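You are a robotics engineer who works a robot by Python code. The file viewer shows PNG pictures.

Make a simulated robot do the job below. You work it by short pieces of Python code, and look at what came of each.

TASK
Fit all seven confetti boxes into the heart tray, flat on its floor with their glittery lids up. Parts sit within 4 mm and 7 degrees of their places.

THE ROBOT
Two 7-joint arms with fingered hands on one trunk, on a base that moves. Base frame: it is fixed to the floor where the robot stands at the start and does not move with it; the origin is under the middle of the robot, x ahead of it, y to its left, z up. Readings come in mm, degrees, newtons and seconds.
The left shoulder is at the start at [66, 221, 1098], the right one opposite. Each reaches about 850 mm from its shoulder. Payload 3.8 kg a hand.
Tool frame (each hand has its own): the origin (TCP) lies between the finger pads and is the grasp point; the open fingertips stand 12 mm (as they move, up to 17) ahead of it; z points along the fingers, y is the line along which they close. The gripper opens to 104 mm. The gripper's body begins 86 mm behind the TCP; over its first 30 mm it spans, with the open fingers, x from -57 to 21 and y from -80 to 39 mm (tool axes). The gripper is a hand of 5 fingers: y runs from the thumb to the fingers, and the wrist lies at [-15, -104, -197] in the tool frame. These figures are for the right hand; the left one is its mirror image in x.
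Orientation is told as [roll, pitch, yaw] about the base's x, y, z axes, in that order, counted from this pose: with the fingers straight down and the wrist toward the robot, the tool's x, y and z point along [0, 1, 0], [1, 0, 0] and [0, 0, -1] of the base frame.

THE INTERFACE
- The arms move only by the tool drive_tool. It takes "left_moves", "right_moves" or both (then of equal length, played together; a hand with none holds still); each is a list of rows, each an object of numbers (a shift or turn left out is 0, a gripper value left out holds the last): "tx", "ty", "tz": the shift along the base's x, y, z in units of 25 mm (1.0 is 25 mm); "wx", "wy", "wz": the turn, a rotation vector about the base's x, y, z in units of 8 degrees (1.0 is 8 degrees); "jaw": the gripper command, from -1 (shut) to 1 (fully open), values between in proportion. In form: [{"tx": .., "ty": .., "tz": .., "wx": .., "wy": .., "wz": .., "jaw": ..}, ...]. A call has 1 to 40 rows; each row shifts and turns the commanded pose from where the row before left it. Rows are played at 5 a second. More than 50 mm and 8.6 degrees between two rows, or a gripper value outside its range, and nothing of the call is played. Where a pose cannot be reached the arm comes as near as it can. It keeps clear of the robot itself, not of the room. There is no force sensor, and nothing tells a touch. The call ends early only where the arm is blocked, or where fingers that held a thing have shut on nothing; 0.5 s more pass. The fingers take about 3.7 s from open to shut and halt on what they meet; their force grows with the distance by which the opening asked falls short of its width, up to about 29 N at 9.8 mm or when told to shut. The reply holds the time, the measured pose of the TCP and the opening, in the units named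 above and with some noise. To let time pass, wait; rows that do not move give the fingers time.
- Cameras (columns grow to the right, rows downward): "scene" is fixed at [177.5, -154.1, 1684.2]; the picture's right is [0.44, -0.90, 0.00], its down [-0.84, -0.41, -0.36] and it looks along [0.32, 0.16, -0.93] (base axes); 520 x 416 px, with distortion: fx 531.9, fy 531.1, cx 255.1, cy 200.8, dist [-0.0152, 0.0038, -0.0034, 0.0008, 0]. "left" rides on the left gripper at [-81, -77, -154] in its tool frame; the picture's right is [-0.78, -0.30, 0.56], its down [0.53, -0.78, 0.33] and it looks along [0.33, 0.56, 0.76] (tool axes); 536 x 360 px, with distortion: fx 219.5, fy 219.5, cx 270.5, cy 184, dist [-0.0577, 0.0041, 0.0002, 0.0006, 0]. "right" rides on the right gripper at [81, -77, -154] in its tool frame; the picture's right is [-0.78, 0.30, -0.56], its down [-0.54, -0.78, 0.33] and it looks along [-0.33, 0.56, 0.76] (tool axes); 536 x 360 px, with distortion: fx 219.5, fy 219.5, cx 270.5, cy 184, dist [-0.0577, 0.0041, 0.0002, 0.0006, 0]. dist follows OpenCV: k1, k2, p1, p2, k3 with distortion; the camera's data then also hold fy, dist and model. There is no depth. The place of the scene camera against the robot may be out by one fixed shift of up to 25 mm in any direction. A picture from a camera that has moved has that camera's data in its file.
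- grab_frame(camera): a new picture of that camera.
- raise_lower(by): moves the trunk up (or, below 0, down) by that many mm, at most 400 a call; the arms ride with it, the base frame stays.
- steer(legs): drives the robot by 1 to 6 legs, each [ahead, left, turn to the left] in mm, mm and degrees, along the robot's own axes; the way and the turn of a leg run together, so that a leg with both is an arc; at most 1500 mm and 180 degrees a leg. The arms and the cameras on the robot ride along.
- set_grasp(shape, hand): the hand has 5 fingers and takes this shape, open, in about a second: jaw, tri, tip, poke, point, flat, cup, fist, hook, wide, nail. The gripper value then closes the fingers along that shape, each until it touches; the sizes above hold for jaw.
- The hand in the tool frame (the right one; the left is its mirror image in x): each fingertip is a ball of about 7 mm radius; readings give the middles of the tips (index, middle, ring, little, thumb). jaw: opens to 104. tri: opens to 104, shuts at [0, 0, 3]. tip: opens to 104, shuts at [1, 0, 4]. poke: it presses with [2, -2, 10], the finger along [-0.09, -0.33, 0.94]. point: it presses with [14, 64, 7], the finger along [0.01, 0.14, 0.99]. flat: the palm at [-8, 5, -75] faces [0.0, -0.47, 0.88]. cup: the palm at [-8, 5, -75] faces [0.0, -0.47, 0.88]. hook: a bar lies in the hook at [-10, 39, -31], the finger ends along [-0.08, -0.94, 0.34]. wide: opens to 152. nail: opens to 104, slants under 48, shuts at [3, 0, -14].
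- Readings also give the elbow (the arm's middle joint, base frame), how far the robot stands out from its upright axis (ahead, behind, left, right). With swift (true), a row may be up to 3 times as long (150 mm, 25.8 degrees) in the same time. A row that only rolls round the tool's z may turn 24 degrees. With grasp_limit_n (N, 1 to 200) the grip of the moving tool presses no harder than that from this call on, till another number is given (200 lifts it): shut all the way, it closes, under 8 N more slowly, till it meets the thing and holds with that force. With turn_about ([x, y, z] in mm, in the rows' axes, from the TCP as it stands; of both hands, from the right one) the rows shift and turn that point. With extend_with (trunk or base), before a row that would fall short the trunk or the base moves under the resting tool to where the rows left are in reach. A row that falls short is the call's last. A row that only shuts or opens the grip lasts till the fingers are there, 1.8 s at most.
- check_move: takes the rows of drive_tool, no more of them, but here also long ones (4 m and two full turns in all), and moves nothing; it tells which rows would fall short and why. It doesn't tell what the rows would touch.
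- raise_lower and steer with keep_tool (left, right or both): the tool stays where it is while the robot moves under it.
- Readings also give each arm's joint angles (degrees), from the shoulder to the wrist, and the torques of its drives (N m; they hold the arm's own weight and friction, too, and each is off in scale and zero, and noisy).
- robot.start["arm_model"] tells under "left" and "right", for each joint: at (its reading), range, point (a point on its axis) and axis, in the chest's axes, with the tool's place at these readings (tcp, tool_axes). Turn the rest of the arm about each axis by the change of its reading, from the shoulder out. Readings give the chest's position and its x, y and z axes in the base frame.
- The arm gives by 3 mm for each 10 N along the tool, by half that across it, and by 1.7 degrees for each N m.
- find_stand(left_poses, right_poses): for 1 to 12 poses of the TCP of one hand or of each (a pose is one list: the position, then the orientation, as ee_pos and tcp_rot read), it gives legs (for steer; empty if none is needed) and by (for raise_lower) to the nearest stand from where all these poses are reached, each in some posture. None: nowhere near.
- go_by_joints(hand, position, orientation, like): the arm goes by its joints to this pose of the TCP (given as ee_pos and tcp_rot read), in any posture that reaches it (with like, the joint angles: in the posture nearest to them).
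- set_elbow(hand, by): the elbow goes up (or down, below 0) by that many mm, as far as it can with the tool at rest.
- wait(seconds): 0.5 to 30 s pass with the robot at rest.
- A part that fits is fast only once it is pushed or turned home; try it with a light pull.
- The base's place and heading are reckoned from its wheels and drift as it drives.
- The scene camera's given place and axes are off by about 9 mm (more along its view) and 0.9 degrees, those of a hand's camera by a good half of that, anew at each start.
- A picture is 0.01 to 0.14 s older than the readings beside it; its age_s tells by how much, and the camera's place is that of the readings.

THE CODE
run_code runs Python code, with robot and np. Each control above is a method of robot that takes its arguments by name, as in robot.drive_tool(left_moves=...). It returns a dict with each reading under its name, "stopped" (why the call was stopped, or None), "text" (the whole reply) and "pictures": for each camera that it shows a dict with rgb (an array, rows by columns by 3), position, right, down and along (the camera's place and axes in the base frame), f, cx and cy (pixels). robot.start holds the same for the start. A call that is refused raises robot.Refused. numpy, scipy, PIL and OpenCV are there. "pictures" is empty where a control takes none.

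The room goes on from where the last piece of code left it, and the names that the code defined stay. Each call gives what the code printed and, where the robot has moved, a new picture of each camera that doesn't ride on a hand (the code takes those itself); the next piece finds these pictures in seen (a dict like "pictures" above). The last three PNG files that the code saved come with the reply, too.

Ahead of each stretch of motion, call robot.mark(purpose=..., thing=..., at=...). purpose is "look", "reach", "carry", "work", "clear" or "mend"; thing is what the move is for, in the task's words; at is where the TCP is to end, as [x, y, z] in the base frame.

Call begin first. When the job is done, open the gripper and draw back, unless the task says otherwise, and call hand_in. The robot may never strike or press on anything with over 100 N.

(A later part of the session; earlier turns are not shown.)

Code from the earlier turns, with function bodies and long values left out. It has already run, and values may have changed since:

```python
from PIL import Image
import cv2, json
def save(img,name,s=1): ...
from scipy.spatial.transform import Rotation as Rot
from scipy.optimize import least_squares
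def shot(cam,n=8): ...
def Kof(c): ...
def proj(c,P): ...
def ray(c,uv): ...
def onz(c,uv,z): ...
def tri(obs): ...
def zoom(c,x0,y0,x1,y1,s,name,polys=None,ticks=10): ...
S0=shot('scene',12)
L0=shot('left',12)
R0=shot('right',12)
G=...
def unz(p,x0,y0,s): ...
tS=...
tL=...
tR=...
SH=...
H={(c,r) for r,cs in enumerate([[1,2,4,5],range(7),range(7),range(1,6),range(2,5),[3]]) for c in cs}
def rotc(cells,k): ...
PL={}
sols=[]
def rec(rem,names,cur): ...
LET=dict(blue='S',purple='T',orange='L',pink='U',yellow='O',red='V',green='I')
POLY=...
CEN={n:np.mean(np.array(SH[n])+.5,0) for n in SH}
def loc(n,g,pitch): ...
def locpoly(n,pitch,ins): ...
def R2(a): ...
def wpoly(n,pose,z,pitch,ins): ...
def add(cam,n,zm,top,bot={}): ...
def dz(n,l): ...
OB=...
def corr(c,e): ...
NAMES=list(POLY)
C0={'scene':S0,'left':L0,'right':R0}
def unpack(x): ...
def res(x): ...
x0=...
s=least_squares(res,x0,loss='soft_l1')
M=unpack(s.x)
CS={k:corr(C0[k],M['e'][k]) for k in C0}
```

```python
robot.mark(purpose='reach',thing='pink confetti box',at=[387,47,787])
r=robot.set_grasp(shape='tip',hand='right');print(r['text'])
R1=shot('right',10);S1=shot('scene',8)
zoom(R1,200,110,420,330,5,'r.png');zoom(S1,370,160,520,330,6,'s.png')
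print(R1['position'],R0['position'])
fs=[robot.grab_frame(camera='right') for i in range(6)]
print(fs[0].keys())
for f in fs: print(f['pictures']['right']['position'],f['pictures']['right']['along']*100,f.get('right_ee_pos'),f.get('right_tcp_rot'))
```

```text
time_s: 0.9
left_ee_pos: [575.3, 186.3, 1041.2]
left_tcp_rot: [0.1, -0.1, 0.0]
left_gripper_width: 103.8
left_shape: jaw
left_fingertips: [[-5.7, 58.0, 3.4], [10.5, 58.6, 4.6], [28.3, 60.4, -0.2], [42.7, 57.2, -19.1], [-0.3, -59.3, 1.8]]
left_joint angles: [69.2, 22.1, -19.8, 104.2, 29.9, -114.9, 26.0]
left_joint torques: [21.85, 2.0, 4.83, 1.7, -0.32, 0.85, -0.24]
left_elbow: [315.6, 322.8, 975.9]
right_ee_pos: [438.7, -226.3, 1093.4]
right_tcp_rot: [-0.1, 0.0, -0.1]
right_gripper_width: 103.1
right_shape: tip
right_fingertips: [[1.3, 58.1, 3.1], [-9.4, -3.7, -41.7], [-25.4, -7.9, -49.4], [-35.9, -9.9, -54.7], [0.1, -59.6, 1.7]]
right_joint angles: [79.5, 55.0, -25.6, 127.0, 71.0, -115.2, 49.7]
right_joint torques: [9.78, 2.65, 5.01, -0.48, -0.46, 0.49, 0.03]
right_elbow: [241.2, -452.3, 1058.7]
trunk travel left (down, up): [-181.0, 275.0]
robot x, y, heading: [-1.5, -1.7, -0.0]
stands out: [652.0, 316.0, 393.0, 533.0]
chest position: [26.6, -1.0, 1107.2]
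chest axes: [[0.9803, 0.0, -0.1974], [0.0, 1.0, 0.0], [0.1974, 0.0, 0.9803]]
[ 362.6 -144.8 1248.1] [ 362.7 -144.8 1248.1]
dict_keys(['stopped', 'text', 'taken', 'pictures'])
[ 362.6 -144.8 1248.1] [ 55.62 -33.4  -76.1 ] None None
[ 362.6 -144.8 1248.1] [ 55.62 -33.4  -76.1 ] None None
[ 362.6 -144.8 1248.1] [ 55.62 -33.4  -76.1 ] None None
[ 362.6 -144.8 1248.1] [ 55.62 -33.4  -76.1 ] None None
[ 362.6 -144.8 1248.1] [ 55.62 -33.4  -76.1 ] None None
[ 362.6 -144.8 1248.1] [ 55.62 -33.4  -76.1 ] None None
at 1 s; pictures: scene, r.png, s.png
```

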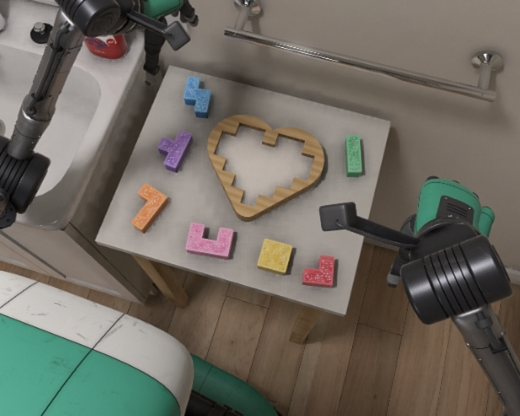

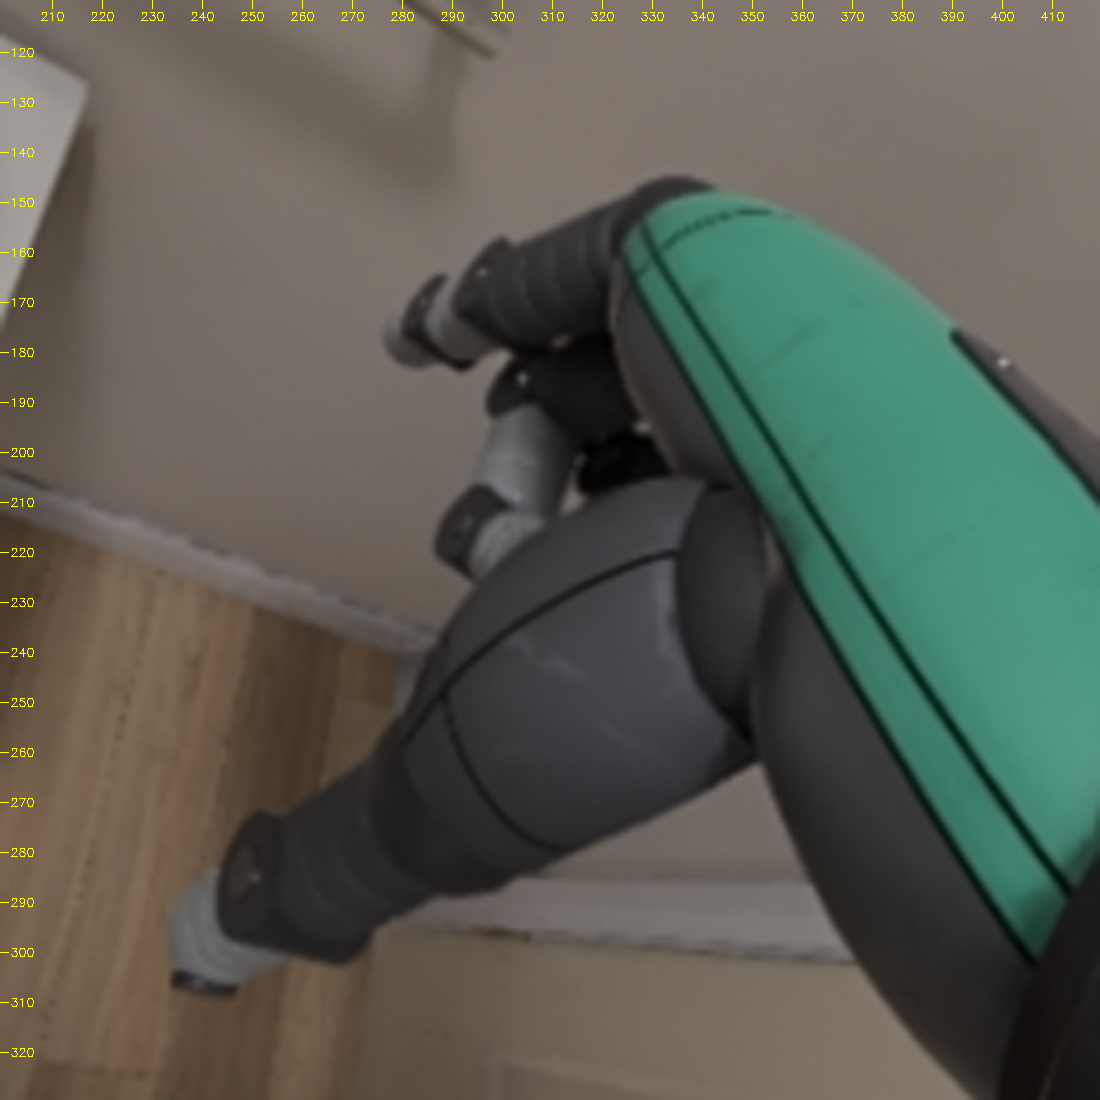

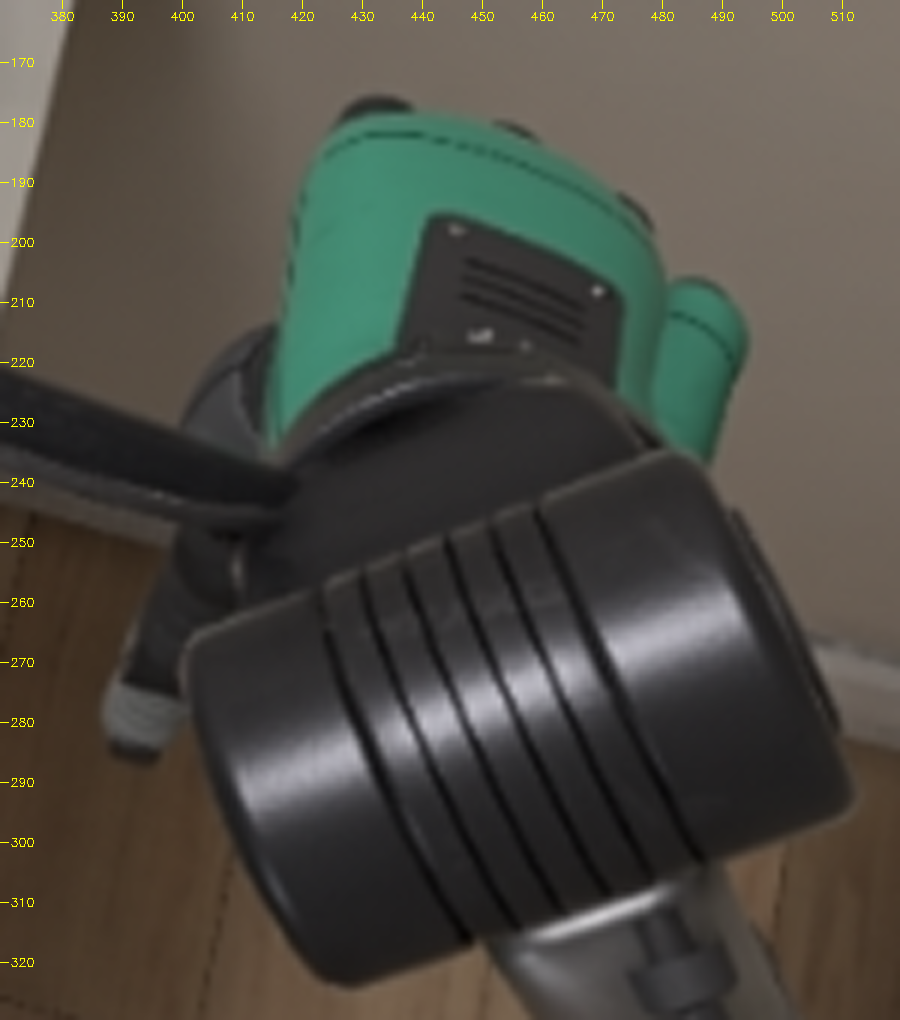

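```python
ST=r
RT0=np.array([[0,1,0],[1,0,0],[0,0,-1.]]).T
def rpy(a): return Rot.from_euler('xyz',a,degrees=True)
def cur(h): return np.array(ST[h+'_ee_pos'],float),np.array(ST[h+'_tcp_rot'],float)
def jawv(w): return float(np.clip(2*w/104-1,-1,1))
def row(dp,dr,j=None):
    w=np.degrees(dr.as_rotvec())/8
    d=dict(tx=float(dp[0]/25),ty=float(dp[1]/25),tz=float(dp[2]/25),wx=float(w[0]),wy=float(w[1]),wz=float(w[2]))
    if j is not None: d['jaw']=j
    return d
def longrows(h,wps):
    p,o=cur(h);o=rpy(o);rows=[]
    for q,y in wps:
        q=np.array(q,float);o2=rpy([0,0,y]) if np.isscalar(y) else rpy(y);rows.append(row(q-p,o2*o.inv()));p,o=q,o2
    return rows
sol=sols[0]
def target(n,M):
    k,dc,dr,q=sol[n];c=np.mean(np.array(list(q))+.5,0);t=M['pose']['tray']
    return np.r_[loc('tray',c,M['pitch'])[0]@R2(t[2]).T+t[:2],t[2]+90*k]
GR={'pink':((1.5,1.5),1),'red':((1.4,1),2),'green':((.5,1.5),3),'orange':((1.5,1.5),3),'yellow':((1.5,1),2),'blue':((1.4,2),2),'purple':((1.4,1.5),3)}
def gpt(n,pose,M): return loc(n,GR[n][0],M['pitch'])[0]@R2(pose[2]).T+pose[:2]
for h,ns in (('right',['pink','red','green','yellow','purple']),('left',['orange','blue'])):
    w=[]
    for n in ns:
        a=M['pose'][n];b=target(n,M);A=gpt(n,a,M);B=gpt(n,b,M);print(n,A,a[2],B,b[2])
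        w+=[([*A,835],a[2]),([*A,786],a[2]),([*A,835],a[2]),([*B,835],b[2]),([*B,803],b[2]),([*B,835],b[2])]
    print(robot.check_move(**{h+'_moves':longrows(h,w)})['text'])
# fingertips in the hand camera
def tool2w(h,P,st=None):
    st=st or ST
    return np.atleast_2d(P)@(rpy(st[h+'_tcp_rot']).as_matrix()@RT0).T+st[h+'_ee_pos']
tp=tool2w('right',np.array(ST['right_fingertips'])[[0,4]])
print(proj(R1,tp),proj(corr(R1,M['e']['right']),tp),proj(corr(S1,M['e']['scene']),tp))
tp=tool2w('left',np.array(ST['left_fingertips'])[[0,4]])
print(proj(L0,tp),proj(corr(L0,M['e']['left']),tp),proj(corr(S1,M['e']['scene']),tp))
zoom(L0,200,140,340,330,6,'l.png');zoom(S1,130,0,215,90,10,'s.png')
```

```text
pink [387.19  47.17] 16.67255264932005 [600.12  37.84] 9.113395672101182
red [ 438.7  -152.57] 20.547711270493124 [604.25  93.05] 9.113395672101182
green [ 666.62 -112.31] 25.808200460440265 [566.67  84.43] 99.11339567210118
yellow [426.34 -77.73] 11.118296794208822 [570.26 -18.9 ] 9.113395672101182
purple [529.44 189.79] 5.136905408539008 [521.61  25.25] 99.11339567210118
every row is in reach
right fingertips at the last pose, as now bent (base frame): [[512.0, 82.0, 833.0], [532.0, 22.0, 878.0], [548.0, 21.0, 886.0], [560.0, 21.0, 892.0], [532.0, -33.0, 834.0]]
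orange [400.04 173.44] -7.516260889394541 [545.41  55.04] -80.88660432789882
blue [641.76 198.  ] 19.515564702541248 [599.24 -37.63] 9.113395672101182
left hand would fall short: row 1, 3 (row 1: joint 4 at its end (1 is at the shoulder); short by 19.0 mm and 1.0 degrees; another posture of the arm reaches the last pose; with extend_with the robot looks for a place from which the rows are in reach)
left fingertips at the last pose, as now bent (base frame): [[658.0, -36.0, 832.0], [656.0, -19.0, 831.0], [654.0, -2.0, 835.0], [649.0, 13.0, 854.0], [541.0, -48.0, 833.0]]
[[284.55 175.37]
 [243.82 298.91]] [[284.09 174.1 ]
 [244.67 294.76]] [[428.6  192.21]
 [394.24 278.75]]
[[257.07 172.11]
 [293.26 297.57]] [[253.74 173.64]
 [289.21 301.14]] [[192.17  18.83]
 [149.1   76.5 ]]
at 1 s; pictures: scene, l.png, s.png
```

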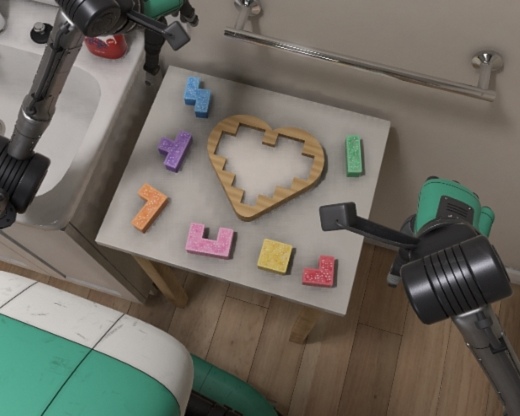

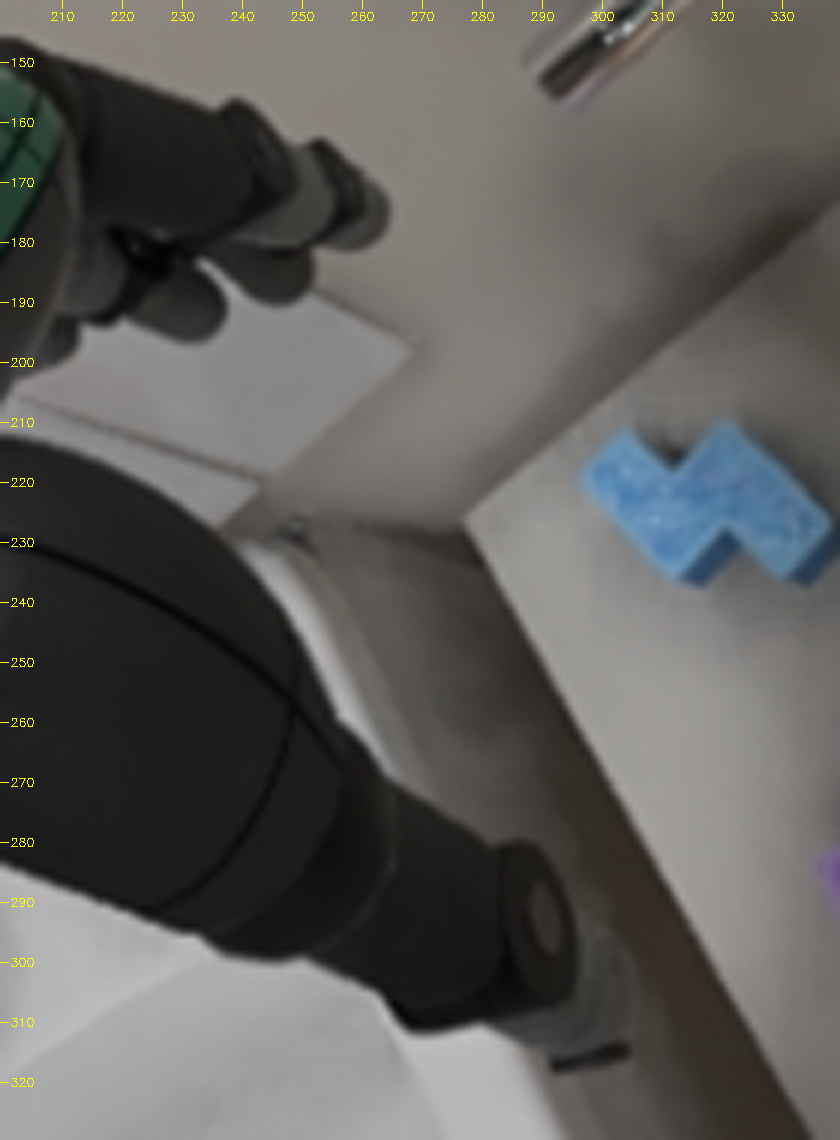

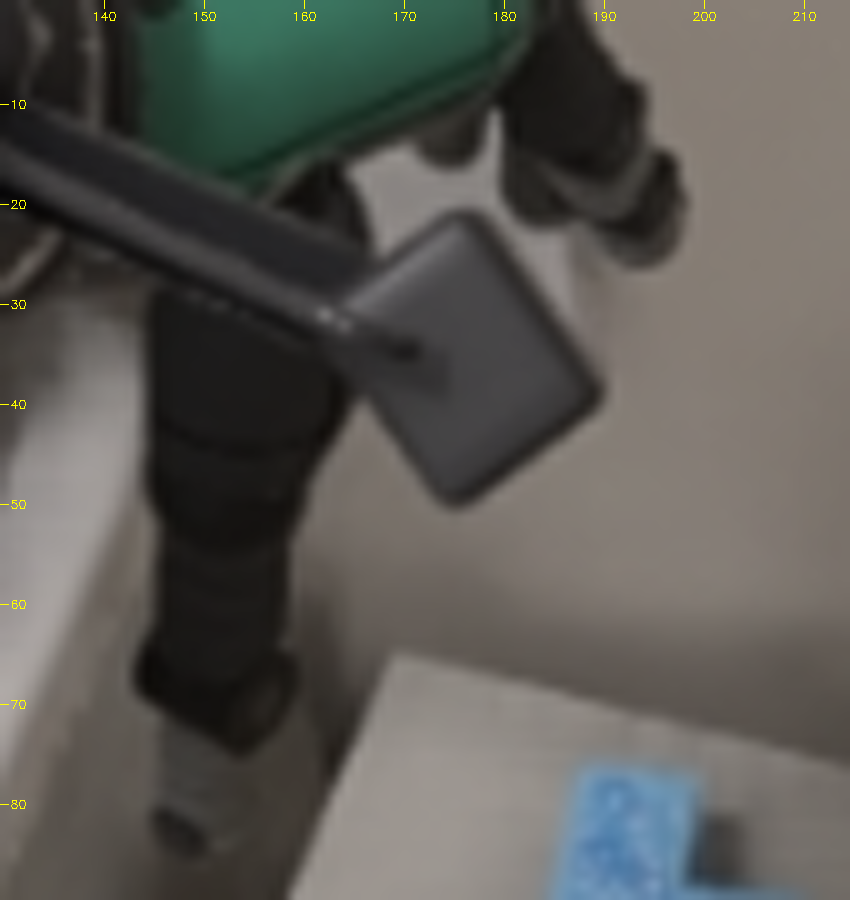

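```python
print('knob',tri([(CS['scene'],(42,33)),(CS['left'],(190,301))]))
print('soap',tri([(CS['scene'],(106,56)),(CS['left'],(185,282))]))
for z in (820,860,900): print(z,onz(CS['scene'],[(143,45),(68,225),(106,45)],z))
for zz in (835,820,810):
  for pre in ([([520,270,1070],0)],[([520,270,1070],0),([440,200,860],-7)]):
    w=pre+[([400,173,zz],-7.5),([400,173,786],-7.5),([400,173,zz],-7.5),([545,55,840],-81),([545,55,803],-81),([545,55,840],-81),([642,198,830],19.5),([642,198,786],19.5),([642,198,835],19.5),([599,-38,835],9),([599,-38,803],9)]
    print(zz,len(pre),robot.check_move(left_moves=longrows('left',w))['text'].split('\n')[0])
print(robot.check_move(right_moves=longrows('right',[([400,173,830],-7.5),([400,173,786],-7.5),([400,173,830],-7.5),([545,55,840],-81),([545,55,803],-81)]))['text'])
```

```text
knob (array([608.89, 523.32, 846.56]), [array([-0.1, -0.7]), array([0.5, 0.4])])
soap (array([ 538.19,  261.88, 1051.64]), [array([  4. , -15.8]), array([15.4, 22.8])])
820 [[684.8  347.66 820.  ]
 [305.8  272.23 820.  ]
 [652.65 413.19 820.  ]]
860 [[661.86 324.7  860.  ]
 [300.44 252.76 860.  ]
 [631.2  387.19 860.  ]]
900 [[638.93 301.74 900.  ]
 [295.09 233.3  900.  ]
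 [609.76 361.18 900.  ]]
835 1 left hand would fall short: row 2, 4 (row 2: joint 4 at its end (1 is at the shoulder); short by 33.0 mm and 1.0 degrees; another posture of the arm reaches the last pose; with extend_with the robot looks for a place from which the rows are in reach)
835 2 left hand would fall short: row 3, 5 (row 3: joint 4 at its end (1 is at the shoulder); short by 13.0 mm and 0.0 degrees; another posture of the arm reaches the last pose; with extend_with the robot looks for a place from which the rows are in reach)
820 1 left hand would fall short: row 2, 4 (row 2: joint 4 at its end (1 is at the shoulder); short by 13.0 mm and 0.0 degrees; another posture of the arm reaches the last pose; with extend_with the robot looks for a place from which the rows are in reach)
820 2 left hand would fall short: row 3, 5 (row 3: joint 4 at its end (1 is at the shoulder); short by 7.0 mm and 0.0 degrees; another posture of the arm reaches the last pose; with extend_with the robot looks for a place from which the rows are in reach)
810 1 every row is in reach
810 2 every row is in reach
right hand would fall short: row 4, 5 (row 4: the arm would meet the other arm; short by 31.0 mm and 12.0 degrees; another posture of the arm reaches the last pose; with extend_with the robot looks for a place from which the rows are in reach)
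right fingertips at the last pose, as now bent (base frame): [[556.0, -2.0, 801.0], [536.0, 57.0, 846.0], [520.0, 59.0, 854.0], [509.0, 59.0, 860.0], [536.0, 113.0, 802.0]]
at 1 s; pictures: scene
```

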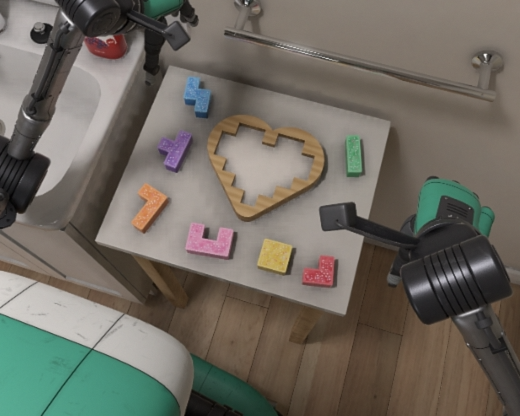

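```python
from scipy.ndimage import gaussian_filter1d
def mkrows(h,wps,w=None,v=30,wv=7,n=None,smooth=8,start=None):
    p,o=start or cur(h)
    X=[np.r_[p,o]]+[np.r_[q,[0,0,y] if np.isscalar(y) else y] for q,y in wps];X=np.array(X,float)
    d=np.maximum(np.linalg.norm(np.diff(X[:,:3],axis=0),axis=1),np.linalg.norm(np.diff(X[:,3:],axis=0),axis=1)*v/wv)+1e-6
    s=np.r_[0,np.cumsum(d)];N=max(int(s[-1])+2,5);ss=np.linspace(0,s[-1],N)
    Y=np.array([np.interp(ss,s,X[:,k]) for k in range(6)]).T
    if len(wps)>1 and smooth:
        Yp=np.r_[2*Y[0]-Y[:0:-1],Y,2*Y[-1]-Y[-2::-1]];Y=gaussian_filter1d(Yp,smooth,axis=0)[N-1:2*N-1]
    if n is None: n=int(np.ceil(s[-1]/v))+(2 if s[-1]>2*v else (1 if s[-1]>v*.6 else 0))
    n=max(n,1)
    wt=np.minimum(1,np.minimum(np.arange(1,n+1),np.arange(n,0,-1))/3.);t=np.r_[0,np.cumsum(wt)]/wt.sum()*s[-1]
    Z=np.array([np.interp(t,ss,Y[:,k]) for k in range(6)]).T
    rows=[];w0=ST[h+'_gripper_width']
    for i in range(n):
        j=None if w is None else jawv(w)
        rows.append(row(Z[i+1,:3]-Z[i,:3],rpy(Z[i+1,3:])*rpy(Z[i,3:]).inv(),j))
    return rows
def show(h):
    f=ST[h+'_fingertips'];print(h,'t',ST['time_s'],ST[h+'_ee_pos'],ST[h+'_tcp_rot'],'w',ST[h+'_gripper_width'],'idx',f[0],'thumb',f[4],'stopped',ST['stopped'],'chest',ST['chest position'],ST['robot x, y, heading'])
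def drive(**k):
    global ST
    ST=robot.drive_tool(**k)
    for h in ('left','right'):
        if h+'_moves' in k: show(h)
    return ST
def go(h,wps,w=None,lim=None,**k):
    a={h+'_moves':mkrows(h,wps,w,**k)}
    if lim: a['grasp_limit_n']=lim
    return drive(**a)
rr=mkrows('right',[([395,20,900],15),([387,47,850],16.7)],40,smooth=15)
lr=mkrows('left',[([530,275,1055],0)],n=len(rr))
print(len(rr),robot.check_move(right_moves=rr,left_moves=lr)['text'])
```

```text
15 every row is in reach
left fingertips at the last pose, as now bent (base frame): [[588.0, 267.0, 1052.0], [589.0, 284.0, 1051.0], [590.0, 301.0, 1055.0], [587.0, 316.0, 1074.0], [471.0, 273.0, 1054.0]]
right fingertips at the last pose, as now bent (base frame): [[443.0, 65.0, 847.0], [386.0, 37.0, 892.0], [387.0, 20.0, 900.0], [388.0, 9.0, 906.0], [331.0, 30.0, 848.0]]
at 1 s; pictures: scene
```

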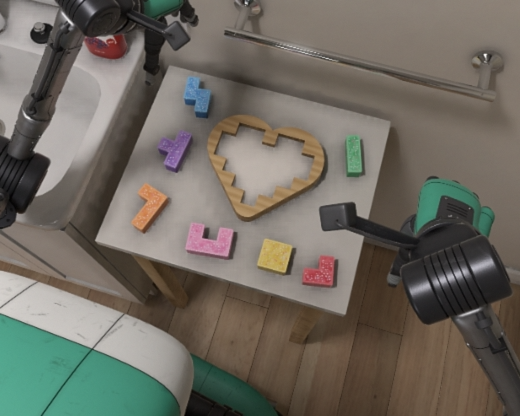

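```python
robot.mark(purpose='reach',thing='pink confetti box',at=[387,47,787])
drive(right_moves=rr,left_moves=lr)
R2_=shot('right',10);L2=shot('left',10);S2=shot('scene',8)
print(ST['text'])
def polys(M,names=None): return [wpoly(n,M['pose'][n],M['zrim'] if n=='tray' else M['ztop'],M['pitch'],M['tins'] if n=='tray' else M['ins']) for n in (names or NAMES)]
zoom(corr(R2_,M['e']['right']),0,0,536,360,2.5,'r.png',polys(M,['tray','pink','yellow','red','green']),ticks=50)
zoom(corr(L2,M['e']['left']),0,0,536,360,2.5,'l.png',polys(M),ticks=50)
```

```text
left t 4.5 [531.1, 273.9, 1055.4] [0.1, -0.1, 0.0] w 103.8 idx [-5.7, 58.0, 3.4] thumb [-0.3, -59.3, 1.8] stopped None chest [26.6, -1.0, 1107.7] [-1.5, -1.7, -0.0]
right t 4.5 [387.7, 47.2, 850.1] [0.0, -0.1, 16.6] w 38.6 idx [0.0, 26.8, 4.3] thumb [0.0, -27.8, 2.5] stopped None chest [26.6, -1.0, 1107.7] [-1.5, -1.7, -0.0]
time_s: 4.5
left_ee_pos: [531.1, 273.9, 1055.4]
left_tcp_rot: [0.1, -0.1, 0.0]
left_gripper_width: 103.8
left_shape: jaw
left_fingertips: [[-5.7, 58.0, 3.4], [10.5, 58.6, 4.6], [28.3, 60.4, -0.2], [42.7, 57.2, -19.1], [-0.3, -59.3, 1.8]]
left_joint angles: [72.3, 53.5, -26.2, 112.0, 59.7, -103.9, 34.1]
left_joint torques: [18.77, 4.55, 7.88, 0.41, -0.43, 0.7, -0.16]
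left_elbow: [240.3, 449.0, 1032.8]
right_ee_pos: [387.7, 47.2, 850.1]
right_tcp_rot: [0.0, -0.1, 16.6]
right_gripper_width: 38.6
right_shape: tip
right_fingertips: [[0.0, 26.8, 4.3], [-9.3, -3.9, -47.2], [-25.3, -6.8, -54.5], [-38.0, -7.9, -62.6], [0.0, -27.8, 2.5]]
right_joint angles: [76.4, 25.4, -80.9, 129.2, 34.0, -95.8, 77.3]
right_joint torques: [10.7, -0.32, 6.73, 2.78, -0.64, 0.21, 0.03]
right_elbow: [318.7, -319.8, 985.1]
left joints allow a turn about the tool's z of: [120.0, -130.0]
right joints allow a turn about the tool's z of: [90.0, -240.0]
trunk travel left (down, up): [-181.0, 275.0]
robot x, y, heading: [-1.5, -1.7, -0.0]
stands out: [607.0, 316.0, 528.0, 383.0]
chest position: [26.6, -1.0, 1107.7]
chest axes: [[0.9804, 0.0, -0.1969], [0.0, 1.0, 0.0], [0.1969, 0.0, 0.9804]]
at 5 s; pictures: scene, r.png, l.png
```

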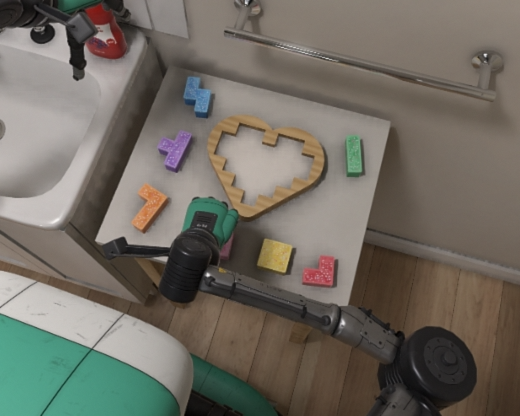

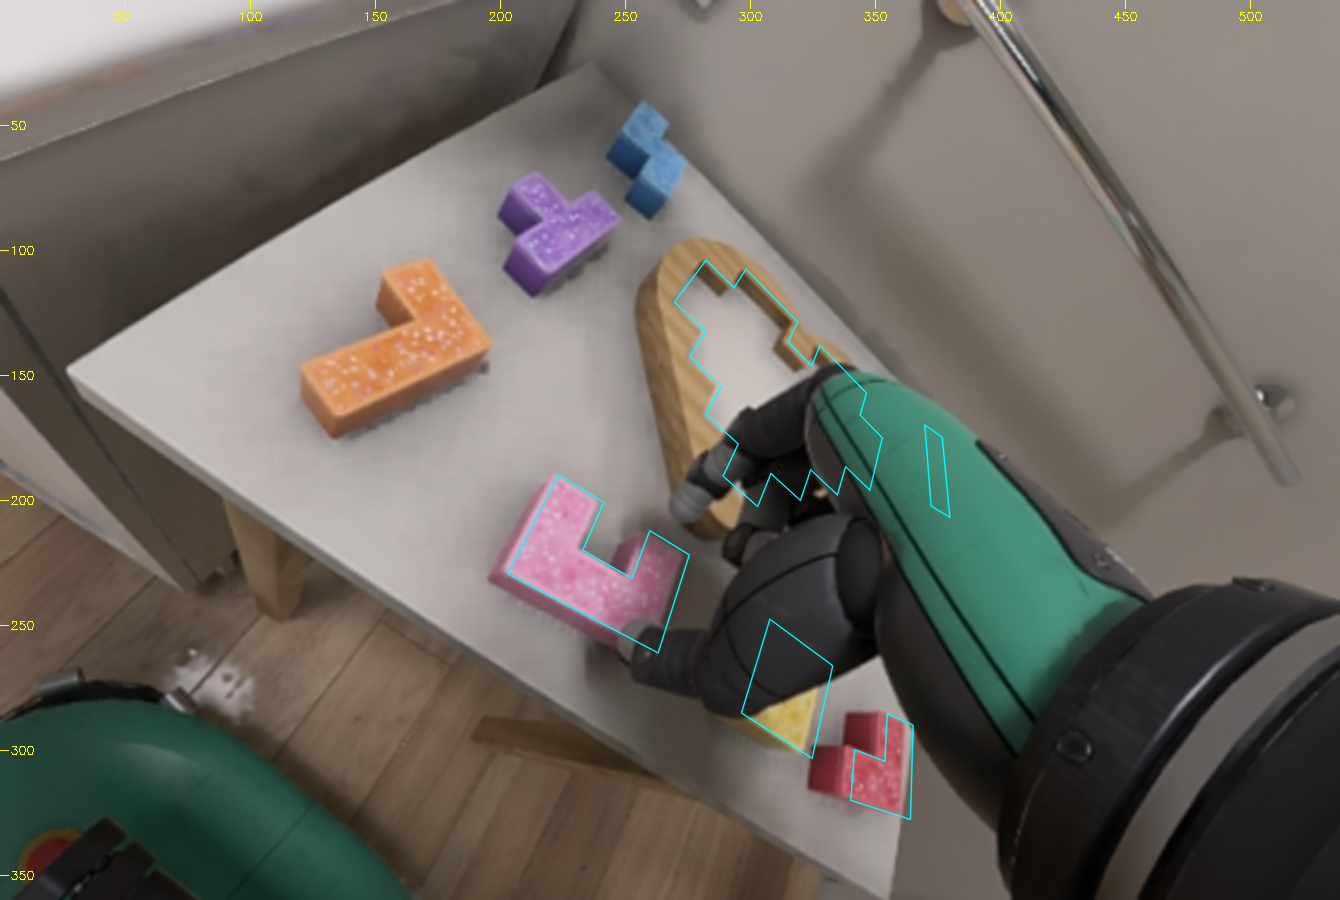

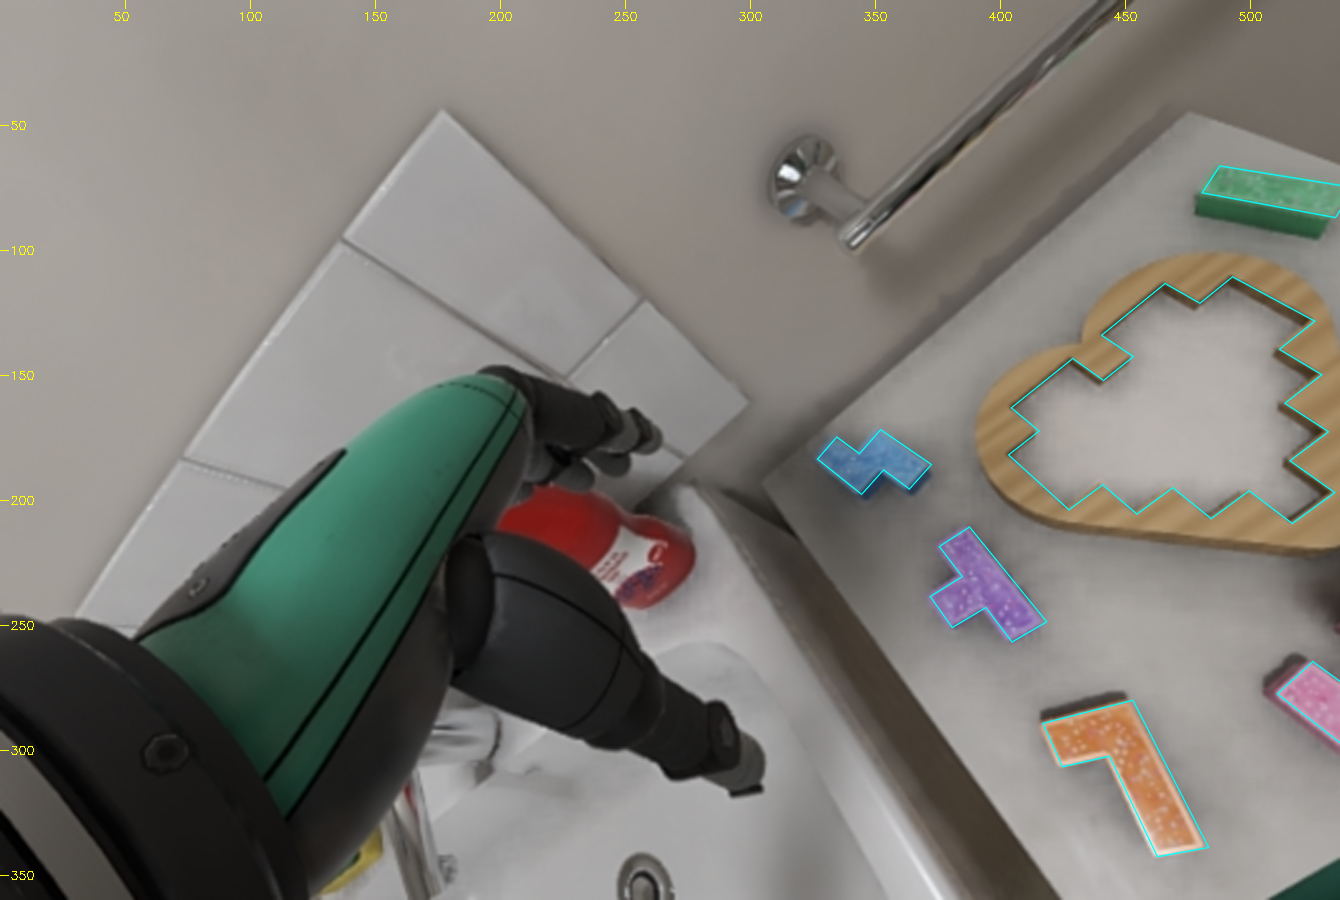

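```python
from scipy.ndimage import map_coordinates
import time
# nominal mounts
MOUNT={}
for h,cs in (('right',[(R2_,ST),(R1,r)]),('left',[(L2,ST),(L0,robot.start)])):
    ps=[];Rs=[]
    for c,st in cs:
        T=rpy(st[h+'_tcp_rot']).as_matrix();ps.append(T.T@(c['position']-st[h+'_ee_pos']));Rs.append(c['R']@T)
    u,_,vt=np.linalg.svd(np.mean(Rs,0));MOUNT[h]=(np.mean(ps,0),u@vt)
print(MOUNT)
PAR={};PRI={}
def setp(k,v,sig=None,mu=None):
    PAR[k]=np.atleast_1d(np.array(v,float))
    if sig is not None: PRI[k]=(PAR[k].copy() if mu is None else np.atleast_1d(np.array(mu,float)),np.array(sig,float)*np.ones(len(PAR[k])))
for k in C0: setp('e_'+k,np.r_[M['e'][k],0],[12,12,15,.6,.6,.6,.3] if k=='scene' else [3,3,4,.35,.35,.35,.3],np.zeros(7))
for k,v,sg in (('pitch',25.65,2),('ins',.55,1),('bins',.55,1),('tins',-.7,1),('zrim',791.5,30),('dep',9,10),('ztab',765.1,30),('h',23.1,10)): setp(k,v,sg)
for n in NAMES: setp(n+'0',M['pose'][n],[30,30,20])
STATE={n:('tab',n+'0') for n in NAMES}
VIEWS=[];TOOLS={}
def regtool(h,c):
    T=c['R'].T@MOUNT[h][1];p=c['position']-T@MOUNT[h][0]
    ks=[k for k in TOOLS if k.startswith('v'+h)]
    k='v%s%d'%(h,len(ks));TOOLS[k]=(p,T);setp(k,np.zeros(6),[.4,.4,.4,.08,.08,.08]);return k
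def toolpose(k,P):
    p,T=TOOLS[k];return p+P[k][:3],Rot.from_rotvec(np.radians(P[k][3:])).as_matrix()@T
def addstation(cs,tag):
    tk={c['cam']:regtool(c['cam'],c) for c in cs if c['cam']!='scene'};vs=[]
    for c in cs:
        v=dict(c=c,tk=tk,state=dict(STATE),tag=tag,obs=None,skip=set());VIEWS.append(v);vs.append(v)
    return vs
def vcam(v,P):
    c=dict(v['c']);h=c['cam']
    if h!='scene':
        p,T=toolpose(v['tk'][h],P);c['position']=p+T@MOUNT[h][0];c['R']=MOUNT[h][1]@T.T
    e=P['e_'+h];c=corr(c,e);c['f']*=1+e[6]/100;c['fy']*=1+e[6]/100;return c
def objpose(v,n,P): # origin at top face
    kind,k=v['state'][n];q=P[k]
    if kind in('left','right'):
        p,T=toolpose(v['tk'][kind],P);return p+T@q[:3],T@rpy(q[3:]).as_matrix()
    if kind=='free': return q[:3],rpy(q[3:]).as_matrix()
    z=P['zrim'][0] if n=='tray' else (P['ztab'][0] if kind=='tab' else P['zrim'][0]-P['dep'][0])+P['h'][0]
    return np.array([q[0],q[1],z]),rpy([0,0,q[2]]).as_matrix()
def verts(v,n,P):
    p,T=objpose(v,n,P);t=n=='tray'
    a=locpoly(n,P['pitch'][0],P['tins' if t else 'ins'][0]);b=a if t else locpoly(n,P['pitch'][0],P['bins'][0])
    return np.r_[np.c_[a,np.zeros(len(a))],np.c_[b,np.full(len(a),-P['dep' if t else 'h'][0])]]@T.T+p
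def inpoly(q,poly):
    x,y=q[...,0],q[...,1];ins=np.zeros(x.shape,bool)
    for (x1,y1),(x2,y2) in zip(poly,np.roll(poly,-1,0)):
        if abs(y1-y2)>1e-6: ins^=((y1>y)!=(y2>y))&(x<(x2-x1)*(y-y1)/(y2-y1)+x1)
    return ins
def hit(v,c,X,P,t0=.8,t1=70):
    d=c['position']-X;d/=np.linalg.norm(d,axis=1)[:,None]
    Q=X[:,None]+d[:,None]*np.arange(t0,t1,1.)[None,:,None];o=np.zeros(len(X),bool)
    for n in v['state']:
        p,T=objpose(v,n,P);q=(Q-p)@T
        if n=='tray': o|=((q[...,2]<-.1)&~inpoly(q,locpoly(n,P['pitch'][0],P['tins'][0]-.05))&(np.linalg.norm(q[...,:2],axis=-1)<110)).any(1)
        else: o|=((q[...,2]<-.1)&(q[...,2]>-P['h'][0])&inpoly(q,locpoly(n,P['pitch'][0],max(P['ins'][0],P['bins'][0])+.05))).any(1)
    return o
HUE=dict(tray=34,blue=208,purple=275,orange=23,pink=330,yellow=48,red=353,green=140)
def huesat(col):
    a=cv2.cvtColor((np.clip(col,0,255)/255).astype(np.float32).reshape(-1,1,3),cv2.COLOR_RGB2HSV).reshape(-1,3);return a
def iscol(col,n):
    a=huesat(col);return (np.abs((a[:,0]-HUE[n]+180)%360-180)<16)&(a[:,1]>(.28 if n=='tray' else .2))
def handmask(v):
    im=v['c']['rgb'];h=v['c']['cam'];a=huesat(im.reshape(-1,3)).reshape(im.shape)
    m=((a[...,2]<.30)&(a[...,1]<.22)|(a[...,2]<.1)).astype(np.uint8);m=cv2.morphologyEx(m,cv2.MORPH_OPEN,np.ones((6,6),np.uint8))
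    if h!='scene':
        q=np.array([(322,150),(340,143),(370,152),(460,235),(536,225),(536,360),(385,360),(350,265),(320,200)])
        if h=='left': q[:,0]=536-q[:,0]
        cv2.fillPoly(m,[q.astype(np.int32)],1)
    c=vcam(v,PAR)
    for hh,tips in v.get('tips',{}).items():
        p,T=toolpose(v['tk'][hh],PAR)
        for t in tips:
            for dz in (0,-8,-16):
                X=p+T@RT0@(np.array(t)+[0,0,dz]);zc=((X-c['position'])@c['R'].T)
                if zc[2]>30 and np.abs(zc[:2]/zc[2]).max()<1.5: cv2.circle(m,tuple(np.round(proj(c,X)[0]).astype(int).tolist()),int(round(8.5*c['f']/zc[2])),1,-1)
    return cv2.dilate(m,np.ones((5,5),np.uint8))>0
def detect(v,rng=2.5,names=None):
    P=PAR;c=vcam(v,P);im=v['c']['rgb'];Hh,Ww=im.shape[:2]
    if 'mask' not in v: v['mask']=handmask(v)
    obs={} if names is None or v['obs'] is None else v['obs']
    for n in (names or v['state']):
        obs.pop(n,None)
        if n in v['skip']: continue
        V=verts(v,n,P);m=len(V)//2;Q=(V-c['position'])@c['R'].T
        if (Q[:,2]<30).any() or np.abs(Q[:,:2]/Q[:,2:]).max()>2.2: continue
        U=proj(c,V);E=[(i,(i+1)%m,0) for i in range(m)]+[(m+i,m+(i+1)%m,1) for i in range(m)]+([(i,m+i,2) for i in range(m)] if n!='tray' else [])
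        L=[]
        for a,b,ty in E:
            l=np.linalg.norm(U[a]-U[b])
            if l<6.5: continue
            k=max(1,int((l-4)/3));L+=[(a,b,ty,(2.2+(l-4.4)*(j+.5)/k)/l) for j in range(k)]
        if not L: continue
        L=np.array(L);a,b,ty=L[:,:3].astype(int).T;t=L[:,3:];X=V[a]*(1-t)+V[b]*t;u=proj(c,X)
        tg=U[b]-U[a];tg/=np.linalg.norm(tg,axis=1)[:,None];nr=np.c_[-tg[:,1],tg[:,0]] # points into the polygon
        ok=(u[:,0]>5)&(u[:,0]<Ww-6)&(u[:,1]>5)&(u[:,1]<Hh-6)
        ui=np.clip(np.round(u).astype(int),0,[Ww-1,Hh-1]);ok&=~v['mask'][ui[:,1],ui[:,0]]&~hit(v,c,X,P)
        # width of the side face in the picture
        a2,b2=(a+m)%(2*m),(b+m)%(2*m);sw=((proj(c,V[a2]*(1-t)+V[b2]*t)-u)*nr).sum(1)
        ok&=~((ty==1)&(np.abs(sw)<3))
        ss=np.arange(-rng-2.5,rng+2.51,.25)
        pts=u[:,None,None]+ss[None,:,None,None]*nr[:,None,None]+np.array([-1,0,1.])[None,None,:,None]*tg[:,None,None]
        pr=np.stack([map_coordinates(im[...,k],[pts[...,1],pts[...,0]],order=1,mode='nearest').mean(2) for k in range(3)],-1)
        g=np.linalg.norm(gaussian_filter1d(pr,2.0,axis=1,order=1),axis=-1)*4
        gi=g*(np.abs(ss)<=rng);j=gi.argmax(1);ii=np.arange(len(j));j=np.clip(j,9,len(ss)-10)
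        y0,y1,y2=g[ii,j-1],g[ii,j],g[ii,j+1];ok&=(y1>=y0)&(y1>=y2)&(y1>9)
        off=ss[j]+.25*.5*(y0-y2)/np.minimum(y0-2*y1+y2,-1e-9)
        ci,co=iscol(pr[ii,j+8],n),iscol(pr[ii,j-8],n)
        if n=='tray': ok&=co
        else: ok&=np.where(ty==2,ci^co,np.where(ty==1,ci&~co,ci))
        side=(sw>0) if n=='tray' else (sw<0)
        wgt=np.where(ty==1,.5,np.where(ty==2,.7,np.where(side&(np.abs(sw)<2.5)&(np.abs(sw)>.3),.5,1.)))*np.clip(y1/25,.4,1)
        if ok.sum()>=2: obs[n]=dict(a=a[ok],b=b[ok],t=t[ok],nr=nr[ok],u=(u+off[:,None]*nr)[ok],w=wgt[ok],ty=ty[ok])
    v['obs']=obs
def vres(v,P,raw=False):
    c=vcam(v,P);r={}
    for n,o in v['obs'].items():
        V=verts(v,n,P);d=((proj(c,V[o['a']]*(1-o['t'])+V[o['b']]*o['t'])-o['u'])*o['nr']).sum(1);r[n]=d if raw else d*o['w']/.35
    return r if raw else (np.concatenate(list(r.values())) if r else np.zeros(0))
GLOB=['pitch','ins','bins','tins','zrim','dep','ztab','h']
def vkeys(v):
    ks=set(GLOB)|{'e_'+v['c']['cam']}|{v['state'][n][1] for n in v['obs']}|{v['tk'][v['state'][n][0]] for n in v['obs'] if v['state'][n][0] in v['tk']}
    if v['c']['cam']!='scene': ks.add(v['tk'][v['c']['cam']])
    return sorted(ks)
def linv(v):
    ks=vkeys(v);r0=vres(v,PAR);J=[]
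    for k in ks:
        for i in range(len(PAR[k])):
            PAR[k][i]+=1e-3;J.append((vres(v,PAR)-r0)/1e-3);PAR[k][i]-=1e-3
    J=np.array(J).T;w=1/(1+(r0/1.2)**2)
    v['lin']=(ks,np.concatenate([PAR[k] for k in ks]),J.T@(J*w[:,None]),J.T@(w*r0))
EXTRA=[]
def solve(active,it=3,fixed=()):
    global SIG,COV,IDX
    keys=list(PAR);IDX={};n=0
    for k in keys: IDX[k]=np.arange(n,n+len(PAR[k]));n+=len(PAR[k])
    for _ in range(it):
        A=np.zeros((n,n));b=np.zeros(n);x=np.concatenate([PAR[k] for k in keys])
        for v in active: linv(v)
        for v in VIEWS:
            if 'lin' not in v: continue
            ks,x0,Hh,g=v['lin'];ix=np.concatenate([IDX[k] for k in ks]);A[np.ix_(ix,ix)]+=Hh;b[ix]+=g+Hh@(x[ix]-x0)
        for ks,f in EXTRA:
            r0=f(PAR);J=[]
            for k in ks:
                for i in range(len(PAR[k])): PAR[k][i]+=1e-3;J.append((f(PAR)-r0)/1e-3);PAR[k][i]-=1e-3
            J=np.array(J).T;ix=np.concatenate([IDX[k] for k in ks]);A[np.ix_(ix,ix)]+=J.T@J;b[ix]+=J.T@r0
        for k,(mu,sg) in PRI.items(): A[IDX[k],IDX[k]]+=1/sg**2;b[IDX[k]]+=(PAR[k]-mu)/sg**2
        for k in fixed: A[IDX[k],IDX[k]]+=1e9
        COV=np.linalg.inv(A);d=-COV@b
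        for k in keys: PAR[k]+=d[IDX[k]]
    SIG={k:np.sqrt(np.diag(COV))[IDX[k]] for k in keys}
def fit(vs,rngs=(3,2,1.5,1.2)):
    for rg in rngs:
        for v in vs: detect(v,rg)
        solve(vs,2)
def rep(vs):
    for v in vs: print(v['tag'],v['c']['cam'],{n:(len(d),round(float(np.median(np.abs(d))*1.48),2)) for n,d in vres(v,PAR,True).items()})
def pp(*ks):
    for k in ks: print(k,PAR[k],'+-',SIG[k])
def draw(v,box,s,name,lines=True):
    x0,y0,x1,y1=box;c=vcam(v,PAR)
    im=cv2.resize(np.clip(c['rgb'],0,255).astype(np.uint8)[y0:y1,x0:x1],None,fx=s,fy=s,interpolation=cv2.INTER_CUBIC)
    f=lambda u:np.round(((u-[x0,y0]+.5)*s-.5)*16).astype(np.int32)
    if lines:
      for n in v['state']:
        V=verts(v,n,PAR);Q=(V-c['position'])@c['R'].T
        if (Q[:,2]<30).any() or np.abs(Q[:,:2]/Q[:,2:]).max()>2.2: continue
        cv2.polylines(im,[f(proj(c,V[:len(V)//2]))],True,(0,255,255),1,cv2.LINE_AA,4)
      for n,o in (v['obs'] or {}).items():
        for u,ty in zip(f(o['u']),o['ty']): cv2.circle(im,tuple(u.tolist()),24,[(255,0,0),(0,0,255),(0,160,0)][ty],-1,cv2.LINE_AA,4)
    Image.fromarray(im).save(name)
t0=time.time()
V0=addstation([S0,L0,R0],'start');V2=addstation([L2,R2_],'abovepink')
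for v in V2: v['tips']={h:ST[h+'_fingertips'] for h in ('left','right')}
fit(VIEWS);rep(VIEWS);pp(*PAR);print(time.time()-t0)
draw(V2[1],(110,30,380,335),4,'r.png');draw(V0[0],(120,65,375,300),5,'s.png');draw(V0[1],(285,95,536,360),4,'l.png')
```

```text
{'right': (array([-76.22,  81.37, 154.34]), array([[ 0.3 , -0.78,  0.56],
       [-0.78, -0.54, -0.33],
       [ 0.56, -0.33, -0.76]])), 'left': (array([-76.93, -82.13, 153.78]), array([[-0.3 , -0.78, -0.56],
       [-0.78,  0.53, -0.33],
       [ 0.55,  0.33, -0.76]]))}
start scene {'tray': (83, 0.18), 'blue': (33, 0.25), 'purple': (37, 0.17), 'orange': (48, 0.09), 'pink': (54, 0.15), 'yellow': (32, 0.07), 'red': (28, 0.19), 'green': (28, 0.18)}
start left {'tray': (136, 0.15), 'blue': (32, 0.24), 'purple': (40, 0.13), 'orange': (9, 0.12), 'pink': (39, 0.11), 'green': (57, 0.19)}
start right {'tray': (105, 0.13), 'blue': (39, 0.3), 'purple': (19, 0.22), 'pink': (35, 0.09), 'yellow': (36, 0.08), 'red': (24, 0.13), 'green': (20, 0.15)}
abovepink left {'tray': (146, 0.18), 'blue': (27, 0.1), 'purple': (38, 0.08), 'orange': (52, 0.18), 'pink': (15, 0.06), 'green': (51, 0.32)}
abovepink right {'tray': (54, 0.13), 'blue': (35, 0.25), 'purple': (54, 0.25), 'orange': (98, 0.15), 'pink': (86, 0.18), 'yellow': (20, 0.14), 'red': (41, 0.24)}
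e_scene [-1.4  -8.98  3.6  -0.36  0.29  0.17  0.07] +- [2.61 2.68 3.73 0.12 0.13 0.14 0.29]
e_left [ 0.25 -2.63  4.81 -0.07 -0.73  0.21 -0.11] +- [2.12 2.07 2.61 0.12 0.13 0.13 0.23]
e_right [-1.09  0.59 -5.02  0.11 -0.51 -0.17  0.11] +- [1.95 1.87 2.52 0.12 0.09 0.11 0.21]
pitch [25.98] +- [0.06]
ins [0.27] +- [0.03]
bins [1.31] +- [0.14]
tins [-0.57] +- [0.07]
zrim [787.66] +- [2.71]
dep [11.38] +- [0.26]
ztab [757.46] +- [2.75]
h [25.5] +- [0.33]
tray0 [565.36  32.19   8.79] +- [2.25 2.14 0.15]
blue0 [655.7  214.44  18.98] +- [2.48 2.37 0.27]
purple0 [532.99 196.21   4.8 ] +- [2.29 2.17 0.22]
orange0 [409.66 181.7   -7.5 ] +- [2.12 2.01 0.19]
pink0 [398.53  51.39  16.03] +- [2.04 1.93 0.19]
yellow0 [425.5  -64.85  10.55] +- [2.05 1.94 0.36]
red0 [ 433.73 -149.38   19.74] +- [2.07 1.95 0.35]
green0 [ 670.45 -113.37   25.78] +- [2.43 2.3  0.28]
vleft0 [ 0.29  0.29  0.6  -0.05 -0.06 -0.03] +- [0.35 0.33 0.33 0.06 0.07 0.06]
vright0 [ 0.01 -0.09 -0.03 -0.   -0.   -0.02] +- [0.38 0.38 0.38 0.07 0.07 0.06]
vleft1 [-0.23 -0.31 -0.62  0.01  0.08  0.03] +- [0.35 0.33 0.33 0.06 0.07 0.06]
vright1 [-0.09  0.1   0.05 -0.01 -0.02  0.  ] +- [0.38 0.38 0.38 0.06 0.07 0.06]
4.386035919189453
at 5 s; pictures: r.png, s.png, l.png
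```

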